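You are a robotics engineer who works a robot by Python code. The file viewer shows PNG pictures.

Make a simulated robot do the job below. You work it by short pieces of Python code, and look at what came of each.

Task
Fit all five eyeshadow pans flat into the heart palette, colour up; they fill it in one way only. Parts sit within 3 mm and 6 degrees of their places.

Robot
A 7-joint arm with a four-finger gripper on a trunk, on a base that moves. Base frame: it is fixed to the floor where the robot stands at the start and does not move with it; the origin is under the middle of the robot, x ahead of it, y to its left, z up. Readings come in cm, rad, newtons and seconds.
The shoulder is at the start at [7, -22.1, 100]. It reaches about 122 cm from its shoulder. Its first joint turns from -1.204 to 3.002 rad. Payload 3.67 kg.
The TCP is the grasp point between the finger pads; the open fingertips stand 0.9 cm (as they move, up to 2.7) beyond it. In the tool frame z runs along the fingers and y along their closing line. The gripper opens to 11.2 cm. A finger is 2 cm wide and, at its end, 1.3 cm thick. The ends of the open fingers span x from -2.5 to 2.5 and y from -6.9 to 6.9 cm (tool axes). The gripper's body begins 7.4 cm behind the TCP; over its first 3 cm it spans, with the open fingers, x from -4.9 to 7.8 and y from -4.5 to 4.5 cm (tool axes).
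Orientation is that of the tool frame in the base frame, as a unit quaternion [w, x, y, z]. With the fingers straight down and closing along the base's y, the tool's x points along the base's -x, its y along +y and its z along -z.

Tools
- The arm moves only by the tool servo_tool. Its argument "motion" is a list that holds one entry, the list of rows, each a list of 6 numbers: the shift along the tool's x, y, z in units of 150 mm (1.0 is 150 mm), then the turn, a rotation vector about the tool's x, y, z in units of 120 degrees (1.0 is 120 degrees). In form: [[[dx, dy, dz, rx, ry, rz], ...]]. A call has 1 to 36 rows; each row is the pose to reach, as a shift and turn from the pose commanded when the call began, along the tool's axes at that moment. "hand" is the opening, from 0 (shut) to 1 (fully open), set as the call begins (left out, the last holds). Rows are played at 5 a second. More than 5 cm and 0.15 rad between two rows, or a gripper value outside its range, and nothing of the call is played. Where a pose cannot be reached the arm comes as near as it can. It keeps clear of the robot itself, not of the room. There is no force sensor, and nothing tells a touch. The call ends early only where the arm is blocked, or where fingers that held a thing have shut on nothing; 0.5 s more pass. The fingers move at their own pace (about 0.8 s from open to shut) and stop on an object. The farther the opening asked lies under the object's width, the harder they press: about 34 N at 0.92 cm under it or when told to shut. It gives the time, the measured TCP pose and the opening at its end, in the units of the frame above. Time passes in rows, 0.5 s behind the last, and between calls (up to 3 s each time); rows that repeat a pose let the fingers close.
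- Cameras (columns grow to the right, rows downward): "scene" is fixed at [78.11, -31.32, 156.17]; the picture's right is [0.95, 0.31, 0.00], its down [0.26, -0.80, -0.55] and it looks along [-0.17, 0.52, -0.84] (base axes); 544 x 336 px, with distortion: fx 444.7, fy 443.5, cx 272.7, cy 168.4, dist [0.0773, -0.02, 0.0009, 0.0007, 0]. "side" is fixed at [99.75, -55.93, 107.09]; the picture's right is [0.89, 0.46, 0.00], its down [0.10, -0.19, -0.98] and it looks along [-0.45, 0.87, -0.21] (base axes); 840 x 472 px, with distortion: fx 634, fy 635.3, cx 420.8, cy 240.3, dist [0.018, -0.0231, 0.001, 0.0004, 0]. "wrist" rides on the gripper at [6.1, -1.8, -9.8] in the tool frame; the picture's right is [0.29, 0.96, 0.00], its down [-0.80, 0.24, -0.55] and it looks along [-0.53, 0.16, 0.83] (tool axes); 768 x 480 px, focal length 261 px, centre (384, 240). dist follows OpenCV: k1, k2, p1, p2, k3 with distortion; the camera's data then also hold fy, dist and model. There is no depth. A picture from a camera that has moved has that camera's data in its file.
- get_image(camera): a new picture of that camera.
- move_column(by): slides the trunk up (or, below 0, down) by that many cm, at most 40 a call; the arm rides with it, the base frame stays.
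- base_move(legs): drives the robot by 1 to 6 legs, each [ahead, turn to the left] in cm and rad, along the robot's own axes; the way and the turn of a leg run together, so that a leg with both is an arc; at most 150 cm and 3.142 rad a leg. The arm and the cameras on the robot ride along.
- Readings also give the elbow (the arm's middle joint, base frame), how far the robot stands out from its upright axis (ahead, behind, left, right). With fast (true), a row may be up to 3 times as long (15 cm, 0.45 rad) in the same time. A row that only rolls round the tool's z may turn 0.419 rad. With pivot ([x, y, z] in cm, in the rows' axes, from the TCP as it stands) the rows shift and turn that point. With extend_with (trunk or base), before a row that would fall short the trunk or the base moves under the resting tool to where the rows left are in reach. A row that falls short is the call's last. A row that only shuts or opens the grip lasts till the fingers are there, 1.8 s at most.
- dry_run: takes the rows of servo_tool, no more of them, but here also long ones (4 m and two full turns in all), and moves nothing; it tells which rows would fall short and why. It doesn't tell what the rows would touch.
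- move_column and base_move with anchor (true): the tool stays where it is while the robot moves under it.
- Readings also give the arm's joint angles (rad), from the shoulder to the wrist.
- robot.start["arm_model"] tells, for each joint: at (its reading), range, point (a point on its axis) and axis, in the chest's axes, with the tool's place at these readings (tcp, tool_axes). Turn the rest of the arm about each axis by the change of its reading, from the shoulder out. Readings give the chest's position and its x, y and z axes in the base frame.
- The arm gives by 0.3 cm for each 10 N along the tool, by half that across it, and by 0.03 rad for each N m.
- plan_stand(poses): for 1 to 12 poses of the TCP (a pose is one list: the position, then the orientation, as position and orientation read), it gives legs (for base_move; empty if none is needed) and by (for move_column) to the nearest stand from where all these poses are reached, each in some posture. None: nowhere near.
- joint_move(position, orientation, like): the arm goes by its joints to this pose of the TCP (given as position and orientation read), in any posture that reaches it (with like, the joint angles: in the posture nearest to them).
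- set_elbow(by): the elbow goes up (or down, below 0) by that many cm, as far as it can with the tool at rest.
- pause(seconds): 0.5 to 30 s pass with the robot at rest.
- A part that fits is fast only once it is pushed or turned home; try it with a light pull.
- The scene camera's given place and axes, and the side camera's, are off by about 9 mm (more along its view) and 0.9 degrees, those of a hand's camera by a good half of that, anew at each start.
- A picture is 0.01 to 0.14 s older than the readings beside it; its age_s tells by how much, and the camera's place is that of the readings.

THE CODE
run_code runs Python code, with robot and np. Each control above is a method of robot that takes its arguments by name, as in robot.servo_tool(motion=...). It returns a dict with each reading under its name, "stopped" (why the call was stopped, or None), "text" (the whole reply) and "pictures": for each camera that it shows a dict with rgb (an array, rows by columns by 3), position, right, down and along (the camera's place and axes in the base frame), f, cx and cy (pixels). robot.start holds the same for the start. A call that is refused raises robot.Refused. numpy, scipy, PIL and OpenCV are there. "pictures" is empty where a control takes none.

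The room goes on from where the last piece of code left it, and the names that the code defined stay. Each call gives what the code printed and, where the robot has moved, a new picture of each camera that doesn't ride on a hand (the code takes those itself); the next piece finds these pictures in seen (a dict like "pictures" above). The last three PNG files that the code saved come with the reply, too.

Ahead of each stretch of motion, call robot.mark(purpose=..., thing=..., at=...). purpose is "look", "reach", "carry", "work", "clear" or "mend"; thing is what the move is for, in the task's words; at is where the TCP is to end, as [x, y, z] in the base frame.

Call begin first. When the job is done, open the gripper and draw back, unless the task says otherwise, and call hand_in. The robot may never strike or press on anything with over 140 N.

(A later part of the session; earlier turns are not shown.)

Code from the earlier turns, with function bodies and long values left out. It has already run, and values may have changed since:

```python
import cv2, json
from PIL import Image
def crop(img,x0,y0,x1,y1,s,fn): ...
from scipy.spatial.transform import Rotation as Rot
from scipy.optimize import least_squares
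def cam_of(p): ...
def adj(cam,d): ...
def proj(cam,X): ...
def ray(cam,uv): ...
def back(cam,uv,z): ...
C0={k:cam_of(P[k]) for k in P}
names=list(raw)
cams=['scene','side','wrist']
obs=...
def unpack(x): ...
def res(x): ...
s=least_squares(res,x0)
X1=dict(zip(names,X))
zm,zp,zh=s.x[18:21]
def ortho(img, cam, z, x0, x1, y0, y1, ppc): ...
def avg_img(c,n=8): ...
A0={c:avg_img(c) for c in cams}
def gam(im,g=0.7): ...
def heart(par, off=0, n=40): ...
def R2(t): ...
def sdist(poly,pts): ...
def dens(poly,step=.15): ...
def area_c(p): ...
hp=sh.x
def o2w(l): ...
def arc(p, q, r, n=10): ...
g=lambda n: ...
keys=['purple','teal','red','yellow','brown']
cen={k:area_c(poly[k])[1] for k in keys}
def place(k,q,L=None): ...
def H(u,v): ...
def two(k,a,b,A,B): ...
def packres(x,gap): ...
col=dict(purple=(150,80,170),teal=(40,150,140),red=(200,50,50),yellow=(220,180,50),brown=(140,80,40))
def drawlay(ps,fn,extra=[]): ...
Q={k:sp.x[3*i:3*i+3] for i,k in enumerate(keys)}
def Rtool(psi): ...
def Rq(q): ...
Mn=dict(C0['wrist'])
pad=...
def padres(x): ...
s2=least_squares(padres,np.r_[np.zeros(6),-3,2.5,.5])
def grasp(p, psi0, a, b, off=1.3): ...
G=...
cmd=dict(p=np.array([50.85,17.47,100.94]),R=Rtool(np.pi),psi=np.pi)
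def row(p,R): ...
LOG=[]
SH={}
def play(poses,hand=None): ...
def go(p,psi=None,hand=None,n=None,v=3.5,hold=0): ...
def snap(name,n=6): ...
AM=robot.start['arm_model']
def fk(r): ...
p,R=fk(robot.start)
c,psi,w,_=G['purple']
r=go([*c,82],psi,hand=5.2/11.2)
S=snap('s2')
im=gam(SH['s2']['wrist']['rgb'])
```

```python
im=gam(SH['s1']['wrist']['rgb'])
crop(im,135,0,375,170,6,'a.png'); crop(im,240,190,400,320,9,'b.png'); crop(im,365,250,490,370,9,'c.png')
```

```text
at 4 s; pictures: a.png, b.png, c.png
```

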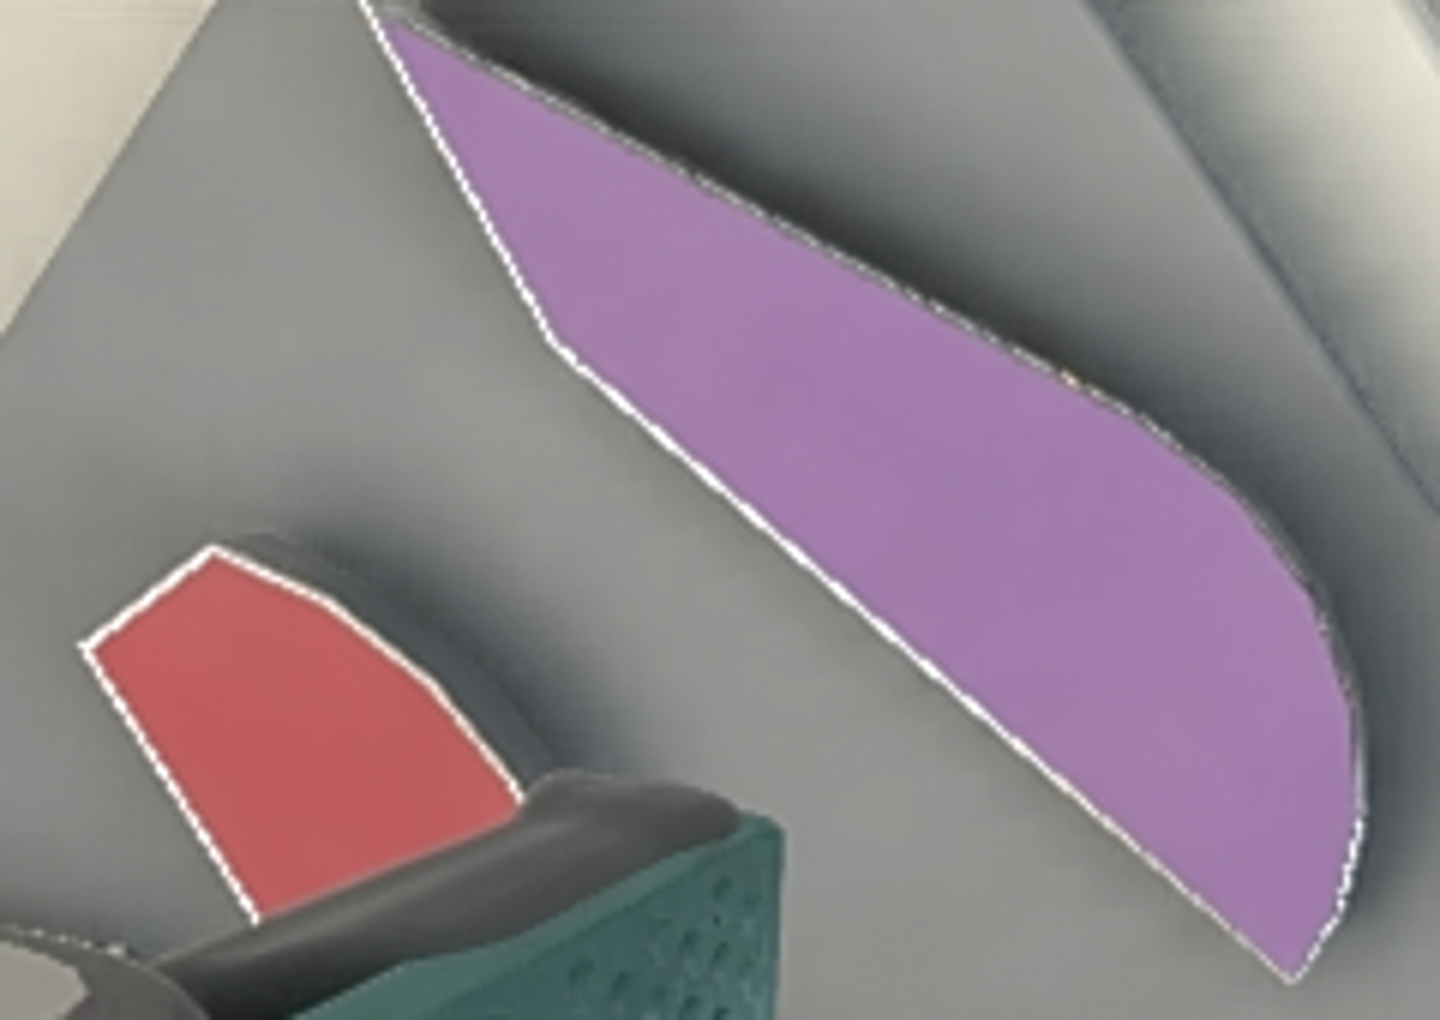

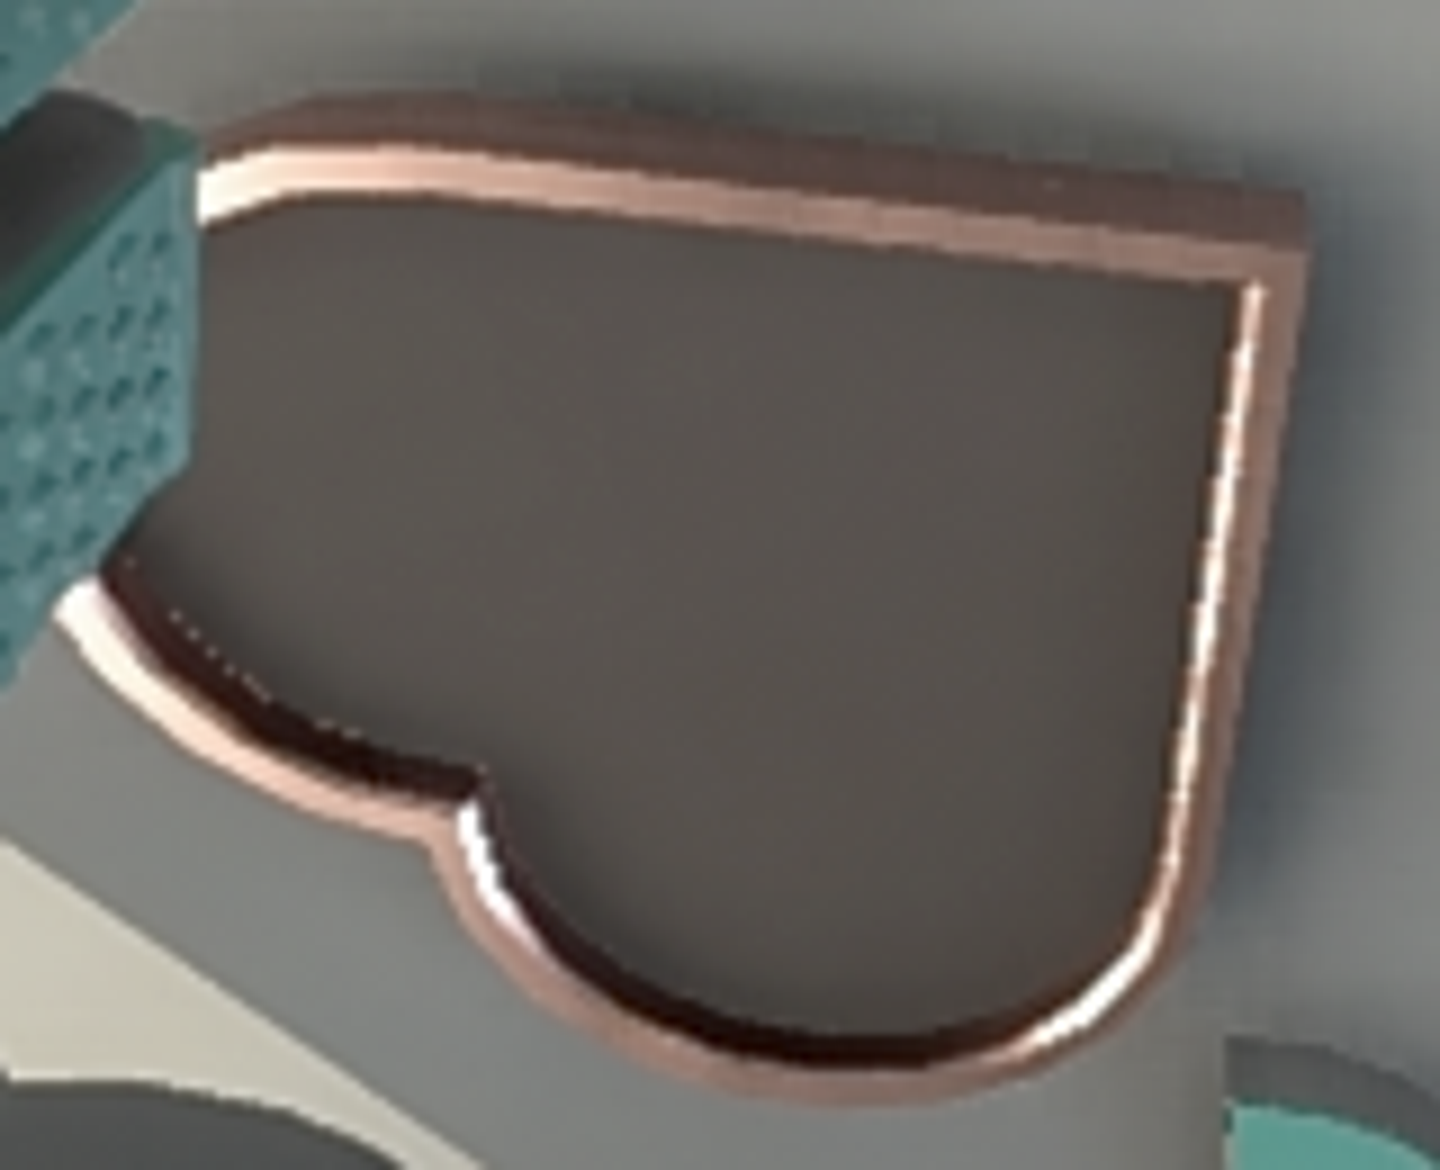

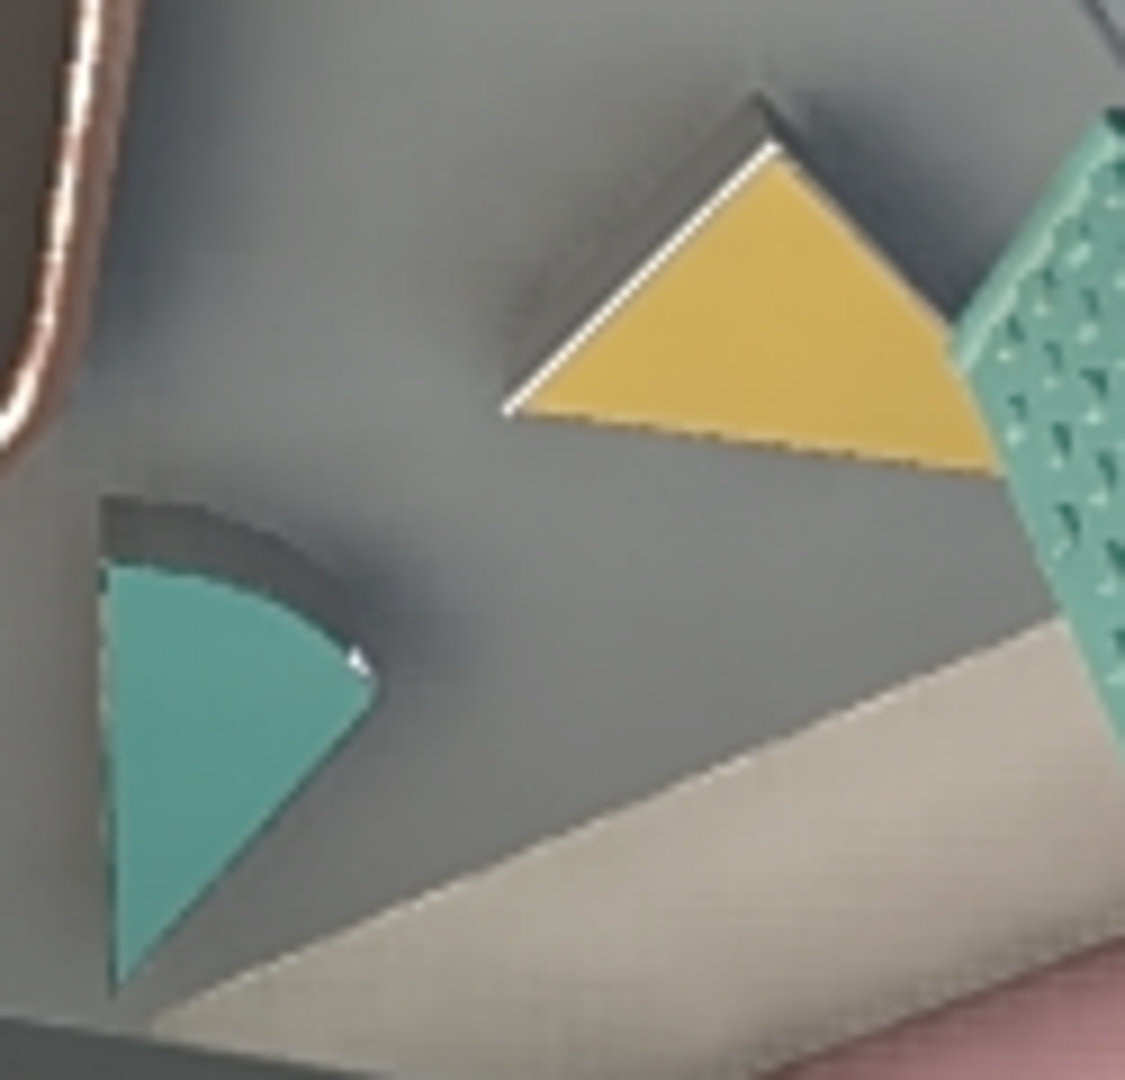

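```python
from scipy.ndimage import map_coordinates
SH['s0']=dict(A0); SH['s0']['r']=robot.start; SH['s0']['cmd']=dict(p=np.array([50.85,17.47,100.94]),R=Rtool(np.pi))
def meanR(Rs,w=None): return Rot.from_matrix(np.array(Rs)).mean(w).as_matrix()
def upd_priors():
    cs_,Rs=[],[]
    for S in SH.values():
        w=cam_of(S['wrist']); p,R=fk(S['r']); S['p2']=(p+S['r']['position'])/2; S['R2']=meanR([R,Rq(S['r']['orientation'])],[2,1])
        cs_.append(S['R2'].T@(w['c']-S['p2'])); Rs.append(S['R2'].T@w['R'])
    mc,mR=np.mean(cs_,0),meanR(Rs)
    for S in SH.values():
        w=cam_of(S['wrist']); S['Rt']=meanR([S['R2'],w['R']@mR.T],[3,1]); S['pt']=(2*S['p2']+w['c']-S['Rt']@mc)/3
upd_priors()
def offs(p,d):
    e=np.roll(p,-1,0)-p; e/=np.linalg.norm(e,axis=1)[:,None]; n=np.c_[e[:,1],-e[:,0]]; m=np.roll(n,1,0)
    return p+d*(n+m)/(1+(n*m).sum(1))[:,None]
def toolpose(T,s):
    d=T['tool_'+s]; return SH[s]['pt']+d[:3],Rot.from_rotvec(d[3:]).as_matrix()@SH[s]['Rt']
def mount(T): return adj(Mn,T['he'])
def getcam(T,s,c):
    if c!='wrist': return adj(C0[c],T[c])
    p,R=toolpose(T,s); m=mount(T); m['c']=p+R@m['c']; m['R']=R@m['R']; return m
T=dict(he=s2.x[:6].copy(),scene=s.x[:6].copy(),side=s.x[6:12].copy())
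for k in SH: T['tool_'+k]=np.zeros(6)
# coarse point fit first
pobs=[(names[i],'s0',cams[j],uv) for i,j,uv in obs if names[i]!='h']
def addp(sn,c,cr_,d):
    for n,uv in d.items(): pobs.append((n,sn,c,np.array(cr_[:2])+np.array(uv)/cr_[2]))
addp('s2','wrist',(85,0,6),dict(B1=(178,618),R1=(544,565),R3=(1295,170)))
addp('s2','wrist',(300,45,5),dict(P2=(586,58),P3=(379,288),P1=(195,1015),mD=(1046,200)))
addp('s2','wrist',(105,140,6),dict(T1=(115,1280)))
addp('s1','wrist',(135,0,6),dict(P3=(549,345),P1=(1293,987),R2=(78,645),R3=(212,543)))
addp('s1','wrist',(365,250,9),dict(Y1=(775,140),Y2=(500,415),T2=(102,560),T3=(380,685),T1=(116,1003)))
fobs=[('s0','wrist',np.array(uv),xx,sg) for uv,xx,sg,e in pad if e==0]
def addf(sn,c,cr_,l):
    for x,y,xx,sg in l: fobs.append((sn,c,np.array(cr_[:2])+np.array([x,y])/cr_[2],xx,sg))
addf('s2','wrist',(300,45,5),[(235,520,2.5,-1),(765,677,2.5,1),(683,853,.5,1),(646,928,-.5,1),(581,1066,-2.5,1)])
addf('s2','side',(370,270,6),[(258,615,2.5,1),(558,604,2.5,-1)])
addf('s0','side',(270,0,6),[(546,887,2.5,1),(612,888,.5,1),(650,890,-.5,1),(716,892,-2.5,1)])
T['fing_s0']=np.array([5.6,.9]); T['fing_s2']=np.array([2.6,2.6]); T['fx']=np.array([2.47,.52])
for n in names: T['pt_'+n]=X1[n][:2].copy()
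T['z']=np.array([zm,zp])
def priors(T):
    sg=np.array([.5,.5,.8,.009,.009,.009]); r=[T['scene']/sg,T['side']/sg,T['he']/sg/.55,(T['fing_s0']-[5.6,.9])/[.05,.05],(T['fx']-[2.48,.52])/.04]
    r+=[T['tool_'+k]/[.03,.03,.03,.001,.001,.001] for k in SH if 'tool_'+k in T]
    for sn,c,uv,xx,sg in fobs:
        p,R=toolpose(T,sn); f=T['fing_'+sn]; X_=np.sign(xx)*T['fx'][0 if abs(xx)>1 else 1]
        r.append((proj(getcam(T,sn,c),p+R@[X_,sg*f[0],f[1]])-uv)/(.7 if c=='wrist' else .5))
    return r
def solve(T,free,fun,loss='linear',nfev=15):
    sz=[T[k].size for k in free]; ix=np.r_[0,np.cumsum(sz)]
    def un(x):
        U=dict(T)
        for k,a,b in zip(free,ix,ix[1:]): U[k]=x[a:b].reshape(T[k].shape)
        return U
    o=least_squares(lambda x:fun(un(x)),np.concatenate([T[k].ravel() for k in free]),loss=loss,f_scale=1.5,x_scale='jac',max_nfev=nfev)
    sd=np.sqrt(np.abs(np.diag(np.linalg.pinv(o.jac.T@o.jac,hermitian=True))))
    return un(o.x),{k:sd[a:b] for k,a,b in zip(free,ix,ix[1:])},o
def f1(T): return np.concatenate(priors(T)+[(proj(getcam(T,sn,c),np.r_[T['pt_'+n],T['z'][0 if n[0]=='m' else 1]])-uv)/.5 for n,sn,c,uv in pobs])
T,sd,o=solve(T,[k for k in T if k!='pt_h'],f1,'soft_l1')
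for k in T: print(k,T[k],sd.get(k))
print(np.sqrt(np.mean(o.fun**2)))
Image.fromarray(gam(ortho(SH['s2']['wrist']['rgb'],getcam(T,'s2','wrist'),T['z'][1],67,89,-6,22,45))).save('a.png')
Image.fromarray(gam(ortho(SH['s1']['wrist']['rgb'],getcam(T,'s1','wrist'),T['z'][1],67,89,-6,22,45))).save('b.png')
```

```text
he [-0.0891 -0.0381  0.1476 -0.0032 -0.0005  0.0032] [0.0269 0.036  0.0671 0.0016 0.0016 0.0014]
scene [ 0.0323 -0.23    0.3002  0.015  -0.0029 -0.011 ] [0.3757 0.4086 0.2431 0.0044 0.004  0.0031]
side [ 0.0895  0.2484 -0.3798 -0.0035 -0.0094  0.0011] [0.1624 0.1428 0.1901 0.0016 0.002  0.0017]
tool_s1 [-0.0284 -0.016  -0.0132 -0.0004  0.0004 -0.0001] [0.0291 0.0256 0.0274 0.001  0.001  0.0009]
tool_s2 [ 0.015   0.0122  0.0073 -0.0002 -0.0001 -0.0002] [0.0284 0.0266 0.0266 0.0009 0.001  0.0009]
tool_s0 [ 0.0096  0.0029  0.0061  0.0001 -0.0009  0.0001] [0.0295 0.0286 0.0285 0.001  0.0011 0.0009]
fing_s0 [5.64   0.8959] [0.0265 0.0494]
fing_s2 [2.63   2.5701] [0.0198 0.065 ]
fx [2.5006 0.5052] [0.0165 0.0147]
pt_mA [57.0484 25.0098] [0.0662 0.079 ]
pt_mB [76.9285 34.0579] [0.0836 0.1241]
pt_mC [91.6076  1.5466] [0.0758 0.0993]
pt_mD [71.8201 -7.5414] [0.0444 0.0499]
pt_Y1 [64.156  17.2904] [0.0476 0.0659]
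pt_Y2 [67.4331 20.4693] [0.0564 0.0716]
pt_Y3 [61.1862 22.7031] [0.0636 0.0761]
pt_Y4 [61.677 22.959] [0.0676 0.0804]
pt_T1 [74.4661 30.7069] [0.0565 0.0918]
pt_T2 [72.4652 21.8125] [0.0538 0.0758]
pt_T3 [69.6572 24.9454] [0.0602 0.0985]
pt_P1 [70.4     6.0271] [0.036 0.038]
pt_P2 [75.9108 -4.3961] [0.0404 0.0435]
pt_P3 [75.6463 -1.7069] [0.038  0.0384]
pt_R1 [82.1546  5.7208] [0.0468 0.0473]
pt_R2 [82.0304 -0.4762] [0.0527 0.0471]
pt_R3 [79.9656 -0.9997] [0.0433 0.0403]
pt_B1 [83.8871  8.4651] [0.0509 0.0534]
pt_B2 [84.5873  2.5534] [0.0658 0.0758]
pt_B3 [87.8931  1.6265] [0.0685 0.0792]
pt_h [68.8955 10.8215] None
z [75.7942 76.9156] [0.0815 0.0753]
0.5799071092777576
at 4 s; pictures: a.png, b.png
```

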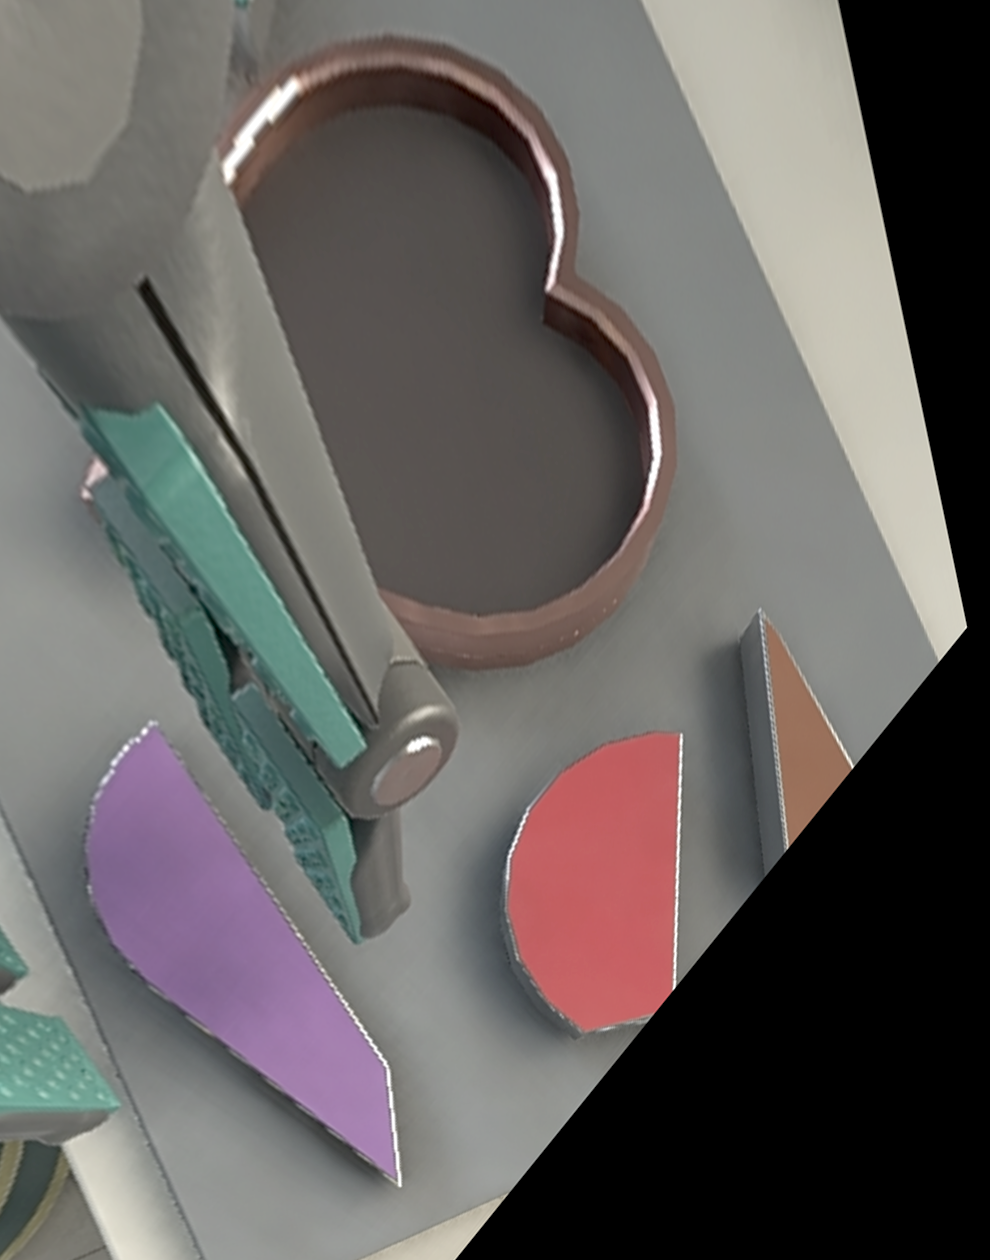

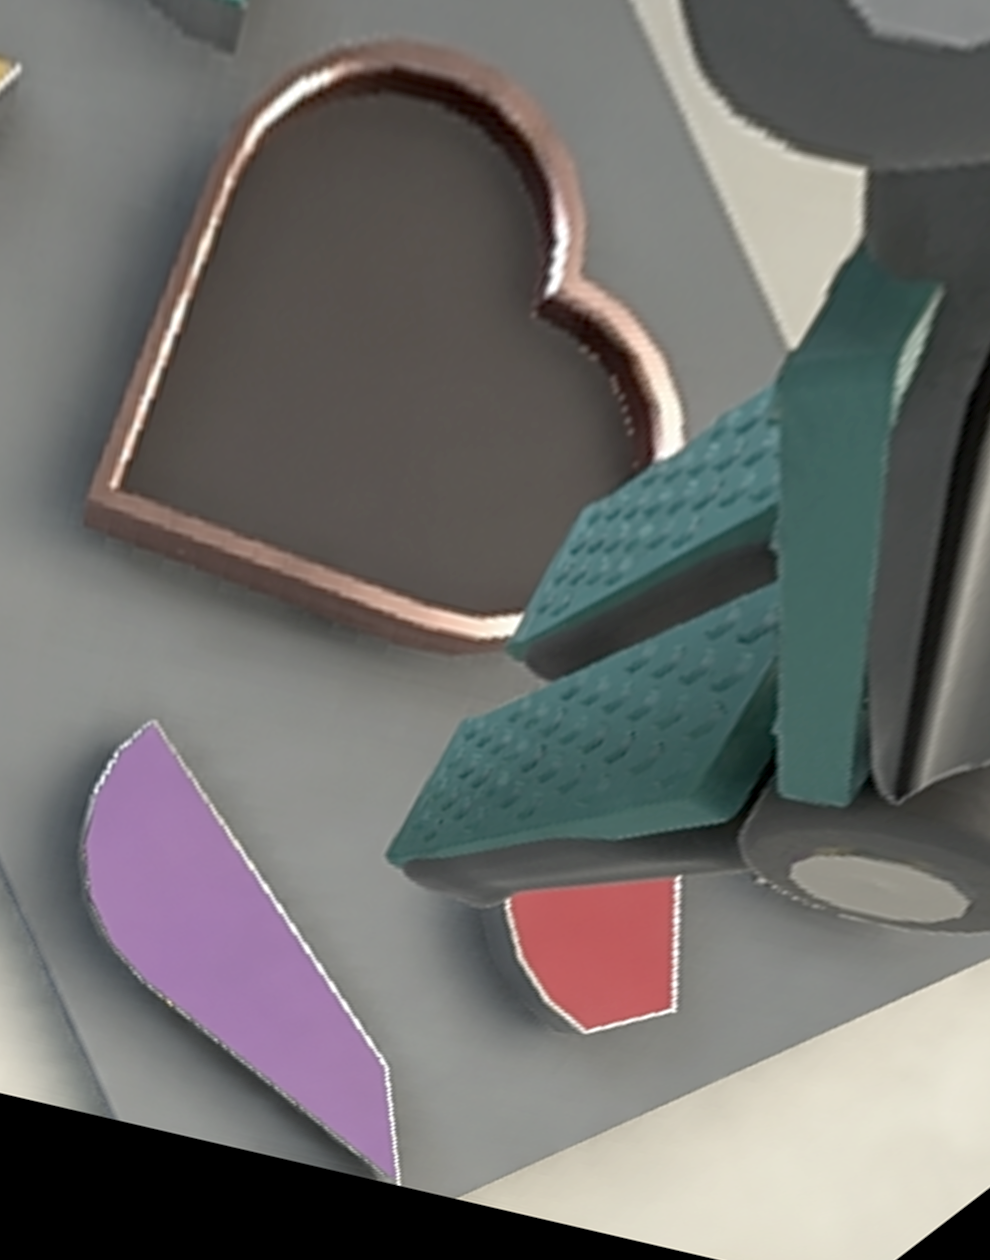

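```python
def lobe(T):
    a,b,r,a0=T['hs']; t=np.linspace(-np.arcsin(b/r),a0,11); v=np.r_[np.c_[a+r*np.cos(t),b+r*np.sin(t)],[[0,0]]]
    e=np.diff(v,axis=0); e/=np.linalg.norm(e,axis=1)[:,None]; n=np.c_[e[:,1],-e[:,0]]
    return v,n,(n*v[:-1]).sum(1)
def pocket(T):
    v=lobe(T)[0]; return np.r_[v,(v*[1,-1])[::-1][1:-1]]
def planes(T,k,grow=0):
    # colour outline (+grow) in the heart frame
    _,n,d=lobe(T); gw,gc=T['gap']; sg=1 if k in('purple','teal') else -1
    N=[n*[1,sg],[[0,-sg]]]; D=[d-gw,[-gc]]
    for i,s_ in dict(purple=[(0,1)],teal=[(0,-1)],brown=[(1,1)],yellow=[(1,-1),(2,1)],red=[(2,-1)])[k]:
        u,an=T['cuts'][i]; m=s_*np.array([np.cos(an),np.sin(an)]); N.append([m]); D.append([m[0]*u-gc])
    return np.concatenate(N),np.concatenate(D)+grow
def clip(N,D):
    p=np.array([[-5,-15],[20,-15],[20,15],[-5,15.]])
    for n,d in zip(N,D):
        f=p@n-d; out=[]
        for i in range(len(p)):
            j=(i+1)%len(p)
            if f[i]<=0: out.append(p[i])
            if f[i]*f[j]<0: out.append(p[i]+(p[j]-p[i])*f[i]/(f[i]-f[j]))
        p=np.array(out)
    return p
T['hs']=np.array([7.84,2.62,3.72,np.radians(135)]); T['hpose']=np.array([69.58,11.0,.422]); T['gap']=np.array([.17,.11])
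def toH(p): return (p-hp[:2])@R2(hp[2])
def cutof(k,a,b):
    A,B=[toH(R2(Q[k][2])@(g(n)-cen[k])+Q[k][:2]) for n in (a,b)]; e=B-A; n=np.array([e[1],-e[0]]); n*=np.sign(n[0]); return [A[0]-A[1]*e[0]/e[1],np.arctan2(n[1],n[0])]
T['cuts']=np.array([np.mean([cutof('purple','P3','P1'),cutof('teal','T1','T2')],0),np.mean([cutof('brown','B2','B1'),cutof('yellow','Y2','Y4')],0),np.mean([cutof('red','R2','R1'),cutof('yellow','Y1','Y3')],0)])
CH={k:area_c(clip(*planes(T,k)))[1] for k in keys}
def shape(T,k,grow=0): return clip(*planes(T,k,grow))-CH[k]
for k in keys: T['m_'+k]=np.r_[cen[k]+[.04,.05],hp[2]-Q[k][2]]
T['hz']=np.array([.45,1.3,.62,.12,.05]) # floor, rim top (above mat), wall width, inner chamfer, outer chamfer
def panpose(T,st,sn=None):
    q=T[st]
    if st[0]=='g':
        p,R=toolpose(T,sn); return p+R@q[:3],R@Rot.from_rotvec([q[4],q[5],0]).as_matrix()@np.diag([1,-1,-1.])@Rot.from_rotvec([0,0,q[3]]).as_matrix()
    z=T['z'][1]+(T['zin'][0] if st[0]=='p' else 0)
    return np.r_[q[:2],z],Rot.from_rotvec([0,0,q[2]]).as_matrix()
body=np.array([(60,960),(180,820),(310,730),(350,680),(420,630),(520,612),(590,640),(620,700),(700,710),(1060,765),(1120,730),(1200,745),(1420,960)])/2
def occl(T,sn,c,mg=3):
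    cam=getcam(T,sn,c); p,R=toolpose(T,sn); img=SH[sn][c]['rgb']; m=np.zeros(img.shape[:2],np.uint8)
    hw=SH[sn]['r']['grip_width']/2+.03; zt=tipz(2*hw)
    def hull(pts): cv2.fillConvexPoly(m,cv2.convexHull(np.int32(np.round(proj(cam,p+np.array(pts)@R.T)))),1)
    for sg in(1,-1):
        for xs in((.45,2.55),(-2.55,-.45)):
            hull([(x,sg*y,z) for x in xs for y in(hw,hw+1.25) for z in(zt,zt-4.6)])
            hull([(x+np.sign(x)*.2*(abs(x)>1),sg*(hw+1.25+.85*np.cos(a)),zt-4.75+.85*np.sin(a)) for x in xs for a in np.arange(8)*np.pi/4])
            hull([(x,sg*y,z) for x in xs for y,z in[(hw+.2,zt-4.6),(hw+2,zt-5.1),(2.1,-6.2),(3.5,-7.2)]])
    if c=='wrist': cv2.fillPoly(m,[np.int32(body)],1)
    else: hull([(x,y,z) for x in(-5,8.5) for y in(-4.5,4.5) for z in(-7,-30)])
    return cv2.dilate(m,np.ones((2*mg+1,2*mg+1),np.uint8))
def tipz(w): L=5.6; return 2.7-L+np.sqrt(L*L-(w/2-1.5)**2)
def samp(img,uv): return np.stack([map_coordinates(img[...,i].astype(float),[uv[...,1]-.5,uv[...,0]-.5],order=1,mode='nearest') for i in range(3)],-1)
def edgepts(p,step,mar):
    X,N=[],[]
    for a,b in zip(p,np.roll(p,-1,0)):
        L=np.linalg.norm(b-a); e=(b-a)/L; m_=mar if L>1.4 else .15
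        if L<2*m_+.01: continue
        for t in np.linspace(m_,L-m_,max(2,int((L-2*m_)/step)+1)): X.append(a+e*t); N.append([e[1],-e[0]])
    return np.array(X),np.array(N)
def imgn(cam,X,N3,E3):
    uv=proj(cam,X); e=proj(cam,X+.01*E3)-uv; e/=np.linalg.norm(e,axis=1)[:,None]; n=np.c_[e[:,1],-e[:,0]]
    sc=((proj(cam,X+.01*N3)-uv)*n).sum(1)/.01; return uv,n*np.sign(sc)[:,None],e,abs(sc)
def free_(m,uv):
    h,w=m.shape; ok=(uv[:,0]>4)&(uv[:,0]<w-4)&(uv[:,1]>4)&(uv[:,1]<h-4)
    return ok&(m[np.clip(uv[:,1].astype(int),0,h-1),np.clip(uv[:,0].astype(int),0,w-1)]==0)
def meas_pan(T,sn,c,st,rng=3):
    k=st.split('_')[1]; cam=getcam(T,sn,c); img=SH[sn][c]['rgb']; p,R=panpose(T,st,sn); m=occl(T,sn,c)
    for s2_ in VIEW[sn]:
        if s2_[0]=='g' and s2_!=st: m|=heldmask(T,sn,c,s2_,2)
    X,N=edgepts(shape(T,k),.22,.35); N3=np.c_[N,0*N[:,0]]@R.T
    uv,n,e,sc=imgn(cam,p+np.c_[X,0*X[:,0]]@R.T,N3,np.cross(R[:,2],N3)); ok=free_(m,uv)
    ch=np.array(col[k],float); ch-=ch.mean(); ch/=np.linalg.norm(ch); ts=np.arange(-rng-1,rng+1.01,.25); out=[]
    for i in np.nonzero(ok)[0]:
        pr=samp(img,uv[i]+ts[:,None,None]*n[i]+np.array([-1,0,1.])[None,:,None]*e[i]).mean(1)
        a=pr@ch; cin=pr[:5].mean(0); ain=a[:5].mean()
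        if ain<15 or ain<.93*np.linalg.norm(cin-cin.mean()) or a[:5].std()>.12*ain: continue
        j=np.nonzero(a<ain/2)[0]
        if not len(j) or j[0]>len(ts)-4: continue
        j=j[0]; t=ts[j-1]+.25*(a[j-1]-ain/2)/(a[j-1]-a[j])
        out.append([*(uv[i]+t*n[i]),sc[i],np.clip((pr[j:j+5].mean(1).max()-130)/120,0,1)])
    return np.array(out).reshape(-1,4)
def heldmask(T,sn,c,st,mg=3):
    cam=getcam(T,sn,c); p,R=panpose(T,st,sn); sh_=shape(T,st.split('_')[1],.07); m=np.zeros(SH[sn][c]['rgb'].shape[:2],np.uint8)
    pts=np.r_[np.c_[sh_,0*sh_[:,0]],np.c_[sh_,0*sh_[:,0]-1.1]]
    cv2.fillConvexPoly(m,cv2.convexHull(np.int32(np.round(proj(cam,p+pts@R.T)-.5))),1); return cv2.dilate(m,np.ones((2*mg+1,)*2,np.uint8))
def section(T,side):
    zf,zr,W,ci,co=T['hz']; z0=T['z'][0]
    return [(0,z0+zf),(0,z0+zr-ci),(ci,z0+zr)] if side=='in' else [(W,z0+co),(W-co,z0),(W,z0+zr-co),(W-co,z0+zr)]
def h2w(T,p): return p@R2(T['hpose'][2]).T+T['hpose'][:2]
def meas_heart(T,sn,c,side,rng=2):
    cam=getcam(T,sn,c); img=SH[sn][c]['rgb']; m=occl(T,sn,c,4)
    for st in VIEW[sn]:
        if st[0] in 'gp': m|=heldmask(T,sn,c,st)
    X,N=edgepts(pocket(T),.25,.4); X=h2w(T,X); N=N@R2(T['hpose'][2]).T; N3=np.c_[N,0*N[:,0]]
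    L=[imgn(cam,np.c_[X+o_*N,np.full(len(X),z)],N3,np.cross([0,0,1.],N3)) for o_,z in section(T,side)]
    sg=-1 if side=='in' else 1; kk=np.argmax([sg*(l[0]*L[0][1]).sum(1) for l in L],0); ii=np.arange(len(X))
    uv,n,e,sc=[np.array([l[q] for l in L])[kk,ii] for q in range(4)]; n=n*sg # n points to the background
    ok=free_(m,uv)&(abs(heartres(T,cam,side,uv))*sc<.3); ts=np.arange(-rng-1,rng+1.51,.25); out=[]
    for i in np.nonzero(ok)[0]:
        pr=samp(img,uv[i]+ts[:,None,None]*n[i]+np.array([-1,0,1.])[None,:,None]*e[i]).mean(1)
        a=pr[:,0]-pr[:,1]; a=a-a[-4:].mean(); gr=a[:-4]-a[4:]; j=gr.argmax()
        if j<2 or j>len(gr)-4 or gr[j]<5 or pr[max(0,j-3):,0].max()>190: continue
        w=np.maximum(gr[j-2:j+3]-.6*gr[j],0); t=(w*ts[j:j+5]).sum()/w.sum()
        out.append([*(uv[i]+t*n[i]),sc[i],0])
    return np.array(out).reshape(-1,4)
def heartres(T,cam,side,uv):
    d=ray(cam,uv); _,n,dd=lobe(T); r=[]
    for o_,z in section(T,side):
        X=((cam['c']+d*((z-cam['c'][2])/d[:,2])[:,None])[:,:2]-T['hpose'][:2])@R2(T['hpose'][2]); X[:,1]=abs(X[:,1])
        r.append((X@n.T-dd).max(1)-o_)
    return np.max(r,0) if side=='in' else np.min(r,0)
def panres(T,cam,sn,st,M,PL=None):
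    k=st.split('_')[1]; p,R=panpose(T,st,sn); d=ray(cam,M[:,:2])@R; c=(cam['c']-p)@R
    X=(c+d*(-c[2]/d[:,2])[:,None])[:,:2]+CH[k]; N,D=PL[k] if PL else planes(T,k)
    return (X@N.T-D).max(1)*M[:,2]+T['bias'][0]*M[:,3]
T['bias']=np.array([.1]); T['zin']=np.array([.45])
VIEW={k:['m_'+j for j in keys] for k in('s0','s1','s2')}; USE=[('s0',c) for c in cams]+[('s1','wrist'),('s2','wrist')]
E={}
def measure(T,views,rng=3):
    for sn,c in views:
        E[sn,c]={st:meas_pan(T,sn,c,st,rng if c=='wrist' and sn!='s0' else 1.5) for st in VIEW[sn]}
        for side in('in','out'): E[sn,c][side]=meas_heart(T,sn,c,side,min(rng,2.5) if c=='wrist' else 1.25)
def eres(T,views,detail=False):
    r=[]; PL={k:planes(T,k) for k in keys}
    for sn,c in views:
        cam=getcam(T,sn,c); dd={}
        for st,M in E[sn,c].items():
            if len(M)<2: continue
            x=heartres(T,cam,st,M[:,:2])*M[:,2] if st in('in','out') else panres(T,cam,sn,st,M,PL)
            r.append(x/(.6 if st in('in','out') else .4)); dd[st]=f"{len(x)}:{np.median(x):.2f}/{x.std():.2f}"
        if detail: print(sn,c,dd)
    return r
def pri2(T):
    r=[(T['hz'][3:]-[.12,.05])/.05,(T['zin']-T['hz'][0])/.04]
    r+=[T[k][4:]/.03 for k in T if k[0]=='g' and '_' in k]
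    r+=[(proj(getcam(T,sn,c),np.r_[T['pt_'+n],T['z'][0]-.04])-uv)/.7 for n,sn,c,uv in pobs if n[0]=='m']
    return r
def fall(T): return np.concatenate(priors(T)+pri2(T)+eres(T,USE))
def allfree(): return [k for k in T if not(k.startswith('pt_') and k[3]!='m')]
import time; t0=time.time()
for it in range(3):
    measure(T,USE,4 if it==0 else 2.5); T,sd,o=solve(T,allfree(),fall,'soft_l1',8)
eres(T,USE,True)
for k in allfree(): print(k,T[k].ravel(),sd[k])
print(time.time()-t0)
def overlay(T,sn,c,box,s_,fn,grow=.06,extra=[]):
    x0,y0,x1,y1=box; cam=getcam(T,sn,c)
    im=np.array(Image.fromarray(gam(SH[sn][c]['rgb'])[y0:y1,x0:x1]).resize(((x1-x0)*s_,(y1-y0)*s_),Image.BICUBIC))
    def dots(X,cl):
        for u in (proj(cam,X)-[x0,y0])*s_-.5:
            if abs(u).max()<5000: cv2.circle(im,(int(u[0]*16),int(u[1]*16)),18,cl,-1,cv2.LINE_AA,4)
    for st in VIEW[sn]:
        p,R=panpose(T,st,sn); d=dens(shape(T,st.split('_')[1],grow),.25)
        dots(p+np.c_[d,0*d[:,0]-.03]@R.T,(0,255,0)); dots(p+np.c_[d,0*d[:,0]-(T['z'][1]-T['z'][0])][::2]@R.T,(0,255,255))
    for (o_,z),cl in zip(section(T,'in')[:2]+section(T,'out')[:1]+section(T,'out')[3:],[(255,255,0),(255,0,255),(0,128,255),(255,128,0)]):
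        d=h2w(T,dens(offs(pocket(T),o_),.35)); dots(np.c_[d,0*d[:,0]+z],cl)
    for X in extra: dots(X,(255,0,0))
    Image.fromarray(im).save(fn)
overlay(T,'s2','wrist',(85,0,320,140),6,'a.png'); overlay(T,'s2','wrist',(105,140,325,365),6,'b.png'); overlay(T,'s0','side',(405,300,600,430),8,'c.png')
```

```text
s0 scene {'m_purple': '99:0.02/0.08', 'm_teal': '77:-0.02/0.14', 'm_red': '65:0.04/0.10', 'm_yellow': '69:0.09/0.12', 'm_brown': '63:0.06/0.23', 'in': '112:0.00/0.28', 'out': '124:-0.22/0.36'}
s0 side {'m_purple': '101:0.03/0.08', 'm_teal': '70:0.02/0.09', 'm_red': '65:0.03/0.10', 'm_yellow': '65:0.12/0.18', 'm_brown': '67:-0.04/0.13', 'in': '77:-0.05/0.36', 'out': '89:0.00/0.26'}
s0 wrist {'m_purple': '9:-0.01/0.11', 'm_teal': '75:-0.33/0.14', 'm_yellow': '69:0.08/0.09', 'in': '7:-1.05/0.22', 'out': '34:0.01/0.20'}
s1 wrist {'m_purple': '101:-0.05/0.10', 'm_teal': '78:-0.04/0.09', 'm_red': '28:0.01/0.08', 'm_yellow': '51:-0.04/0.12', 'in': '38:0.04/0.31', 'out': '56:0.07/0.22'}
s2 wrist {'m_purple': '101:-0.04/0.10', 'm_teal': '38:-0.05/0.08', 'm_red': '61:0.04/0.09', 'm_brown': '37:0.03/0.13', 'in': '24:0.20/0.28', 'out': '64:0.01/0.46'}
he [-0.1325 -0.0504  0.0984 -0.0043  0.0023  0.004 ] [0.0198 0.0325 0.0578 0.001  0.0012 0.0012]
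scene [ 1.4883 -0.2778  0.2075  0.0147 -0.0183  0.    ] [0.2687 0.2089 0.166  0.0022 0.0029 0.002 ]
side [ 0.0463  0.3115 -0.3072 -0.0029 -0.0087  0.0014] [0.1115 0.0727 0.1451 0.0005 0.0014 0.0008]
tool_s1 [-0.0132 -0.0153 -0.0265 -0.0014  0.0003 -0.0003] [0.0226 0.0238 0.0251 0.0011 0.0009 0.0007]
tool_s2 [-0.0016  0.0214  0.0241 -0.0002  0.001  -0.0008] [0.0254 0.0261 0.0264 0.0009 0.0011 0.0008]
tool_s0 [ 0.0123 -0.0061  0.0023 -0.0002 -0.0011  0.0008] [0.0291 0.0281 0.0274 0.0009 0.001  0.0009]
fing_s0 [5.6653 0.8964] [0.0219 0.0493]
fing_s2 [2.6397 2.5795] [0.019  0.0628]
fx [2.5089 0.5066] [0.0154 0.0149]
pt_mA [57.0403 25.0256] [0.081  0.0964]
pt_mB [76.9263 33.9807] [0.0935 0.13  ]
pt_mC [91.5942  1.3197] [0.0778 0.1109]
pt_mD [71.8247 -7.5471] [0.0459 0.0492]
z [75.9467 76.9297] [0.0702 0.066 ]
hs [7.8097 2.6248 3.6608 2.3591] [0.0245 0.0095 0.0134 0.0113]
hpose [69.6042 11.1315  0.4237] [0.0293 0.032  0.0022]
gap [0.0775 0.0921] [0.0127 0.0051]
cuts [ 2.7774 -1.0883  3.5806  0.3823  8.2761 -0.2698] [0.0221 0.0016 0.0239 0.0033 0.0279 0.0044]
m_purple [72.0095  1.0011  1.682 ] [0.0295 0.0389 0.0019]
m_teal [72.0529 25.5385 -2.2855] [0.041  0.0596 0.0028]
m_red [80.4135  2.3395  3.3839] [0.0522 0.0351 0.0046]
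m_yellow [64.2158 20.379  -2.3704] [0.0322 0.043  0.0043]
m_brown [85.3874  4.2041  2.8641] [0.0503 0.0447 0.0032]
hz [0.5012 1.2033 0.5409 0.212  0.0715] [0.0274 0.0334 0.0132 0.0317 0.0253]
bias [0.603] [0.0741]
zin [0.5012] [0.0485]
8.272039413452148
at 4 s; pictures: a.png, b.png, c.png
```

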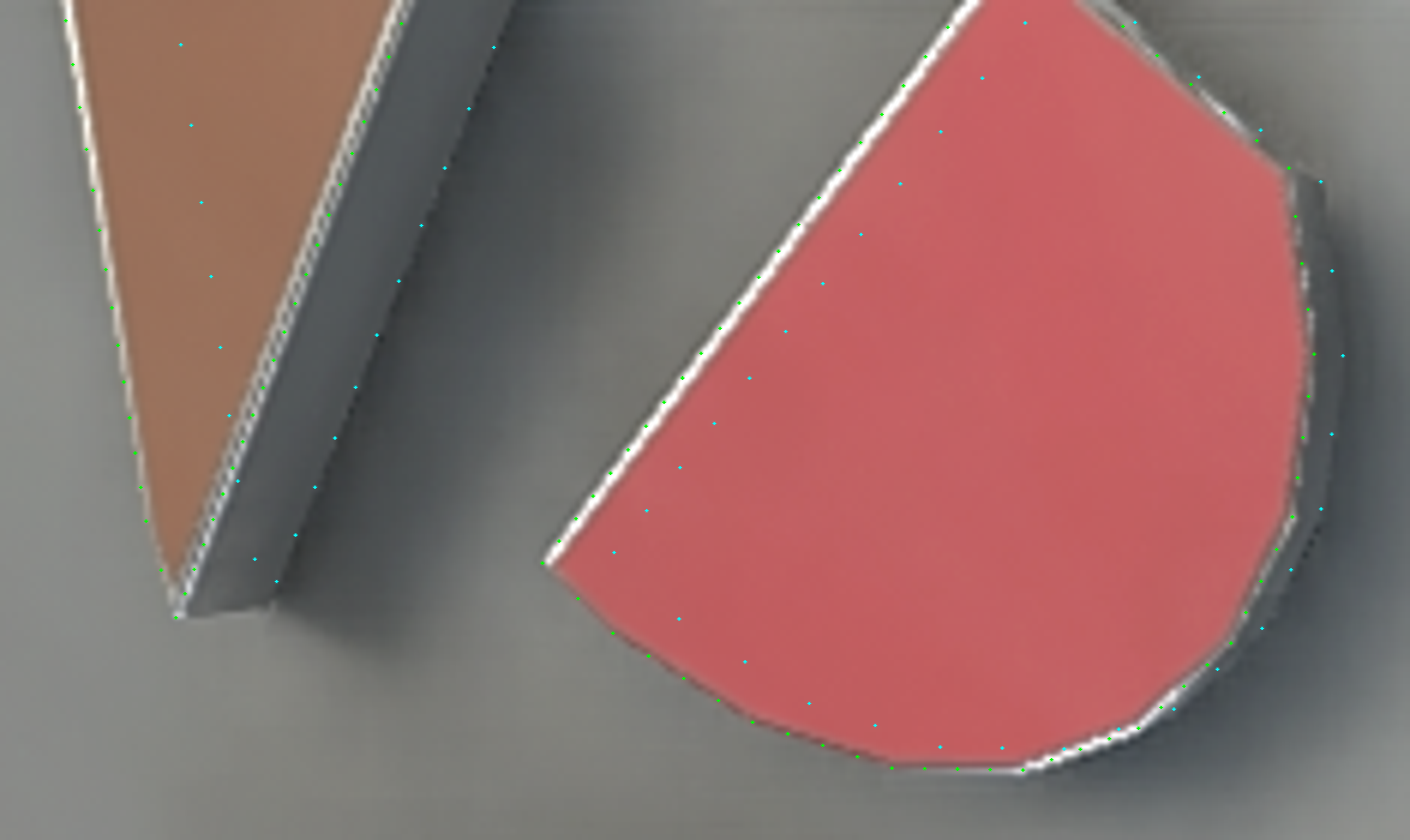

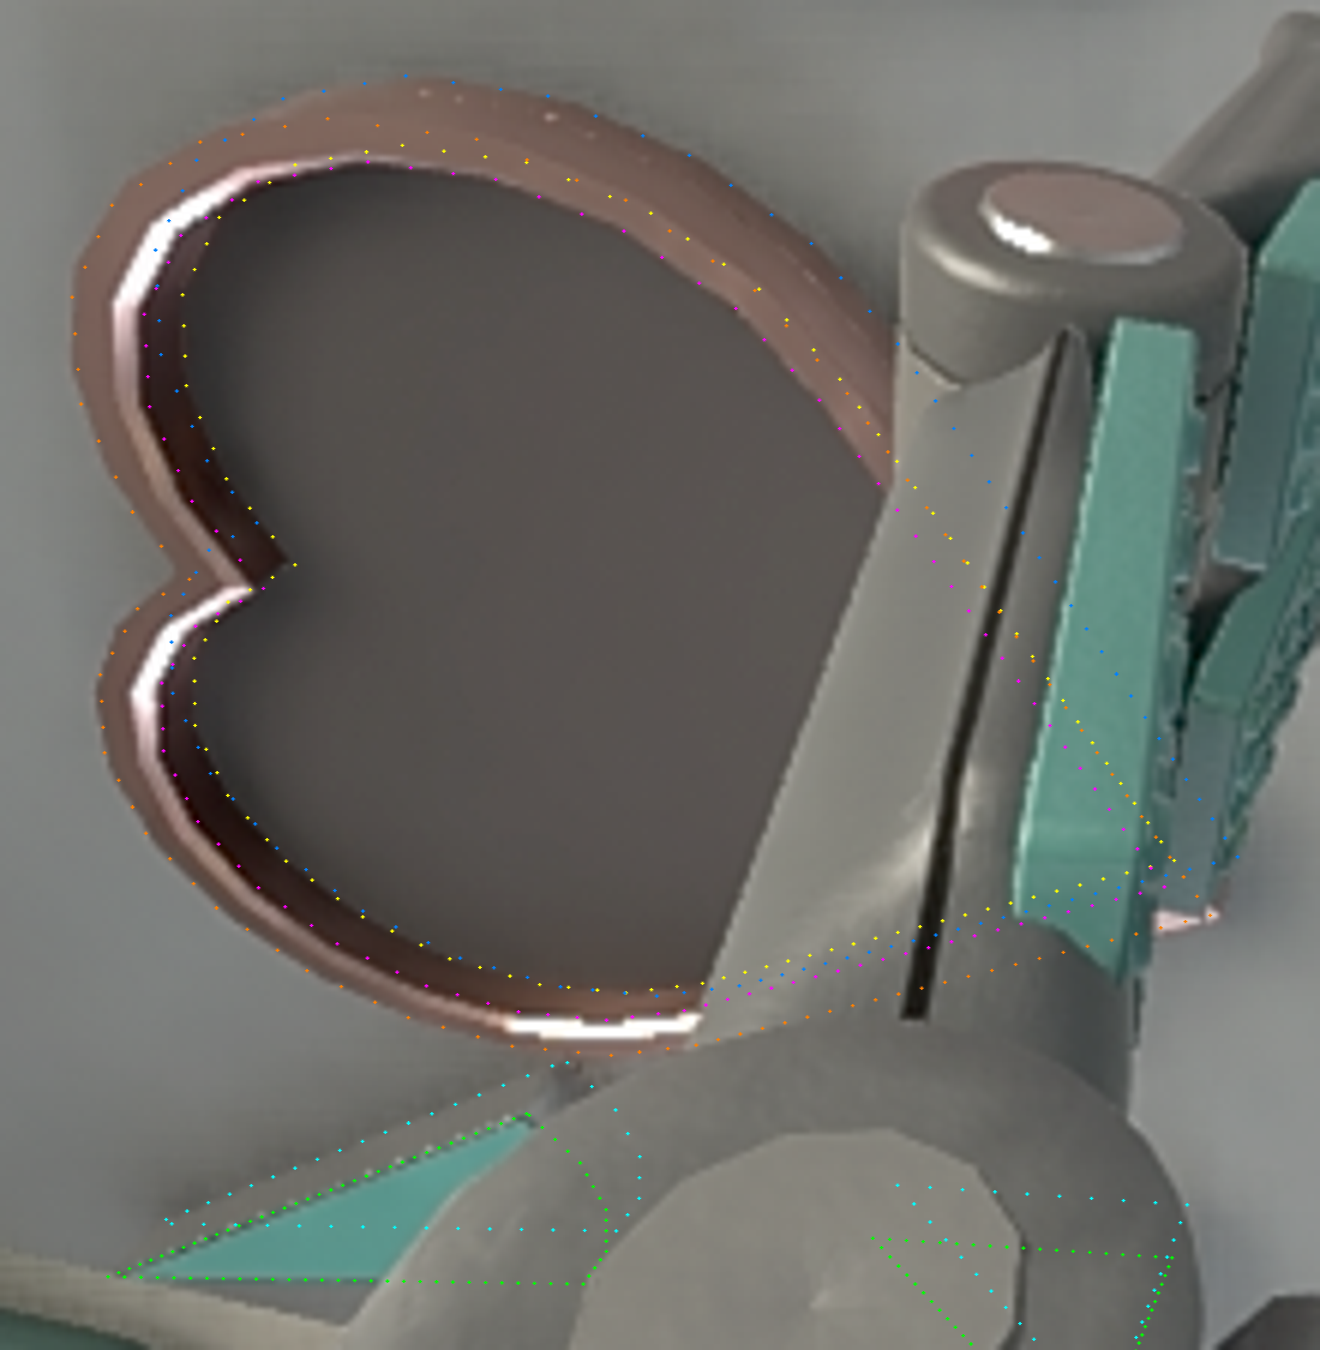

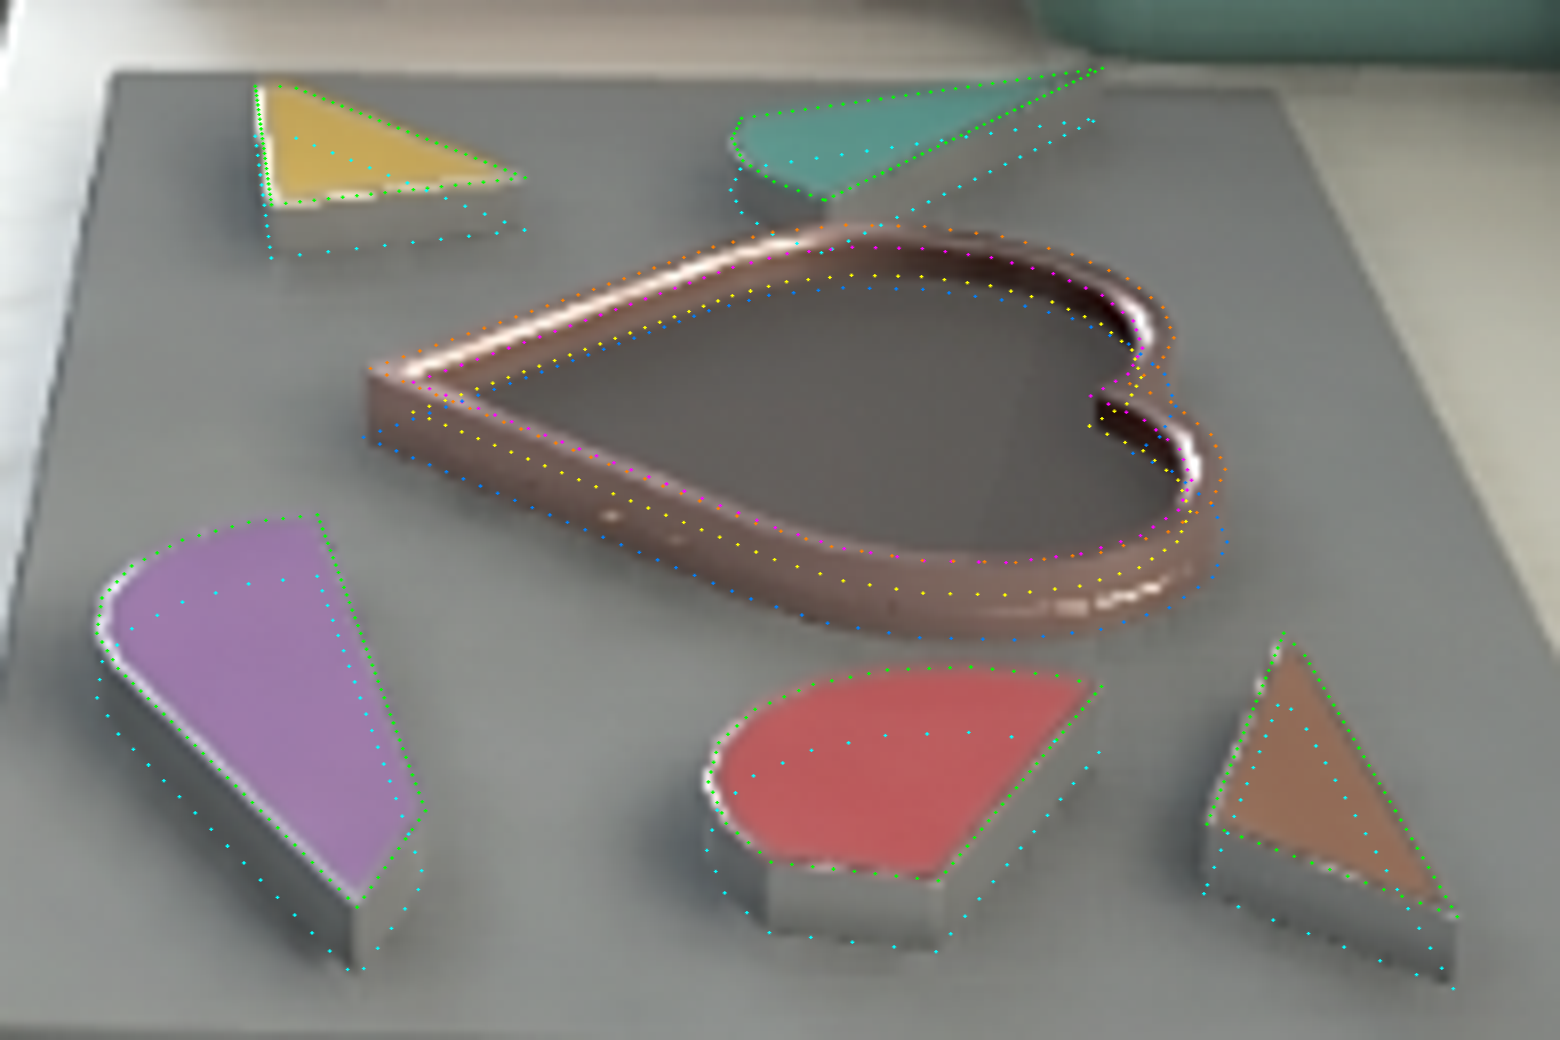

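```python
GROW=.055
def flatn(T,k):
    n=lambda i:np.array([np.cos(T['cuts'][i,1]),np.sin(T['cuts'][i,1])])
    return dict(purple=n(0),teal=-n(0),red=-n(2),yellow=n(2),brown=lobe(T)[1][-1]*[1,-1])[k]
def grasp2(T,k,psi0,off=1.3):
    q=T['m_'+k]; p=shape(T,k,GROW)@R2(q[2]).T+q[:2]; n=R2(q[2])@flatn(T,k); a=p[(p@n).argmax()]
    return grasp(p,psi0,a,a+[-n[1],n[0]],off)
c,psi,w,du=grasp2(T,'purple',304); print(c,np.degrees(psi),w,du)
pa,Ra=toolpose(T,'s2'); print(pa-cmd['p'])
zg=T['z'][1]-.42+tipz(w)-.015
robot.mark(purpose='reach',thing='purple eyeshadow pan',at=[*map(float,c),float(zg)])
r=go([c[0],c[1]+.02,zg],psi-.004,n=4)
S=snap('s3'); upd_priors(); T['tool_s3']=np.zeros(6); VIEW['s3']=VIEW['s2']; USE.append(('s3','wrist'))
for it in range(2):
    measure(T,[('s3','wrist')],3); T,sd,o=solve(T,allfree(),fall,'soft_l1',6)
eres(T,USE[-1:],True)
pa,Ra=toolpose(T,'s3'); print(pa,pa-cmd['p'],Rot.from_matrix(Ra@cmd['R'].T).as_rotvec(),T['z'],'depth',T['z'][1]-(pa[2]-tipz(w)+.015),grasp2(T,'purple',304))
crop(S['wrist']['rgb'],0,0,768,480,2,'a.png'); crop(gam(S['side']['rgb']),380,330,520,440,9,'b.png')
```

```text
[71.6542  0.9355] 304.01131573396725 3.591124082175056 1.487157201241644
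[-0.0017 -0.035  -0.0005]
t 5.6 stopped None pos [71.62, 0.91, 79.23] err [-0.0342 -0.0455  0.0431] rot err [ 0.0001  0.0045 -0.0016] grip 5.16 j [2.176, 0.276, 0.803, 1.778, -1.005, -0.972, -1.07]
s3 tool from camera [71.5806  0.8673 79.1288] err [-0.0736 -0.0882 -0.058 ] rot err mrad [ 2.9535  5.8641 -2.0938]
s3 wrist {'m_purple': '97:-0.05/0.12', 'm_teal': '19:-0.11/0.08', 'm_red': '57:0.01/0.07', 'm_brown': '32:0.03/0.11', 'in': '28:-0.03/0.36', 'out': '62:0.03/0.38'}
[71.668   0.9434 79.1958] [ 0.0139 -0.012   0.009 ] [ 0.0018  0.0037 -0.001 ] [75.9853 76.945 ] depth 0.42631887823669956 (array([71.653,  0.942]), np.float64(5.306165583293656), np.float64(3.5818056979954296), np.float64(1.4749826941233937))
at 6 s; pictures: scene, side, a.png, b.png
```

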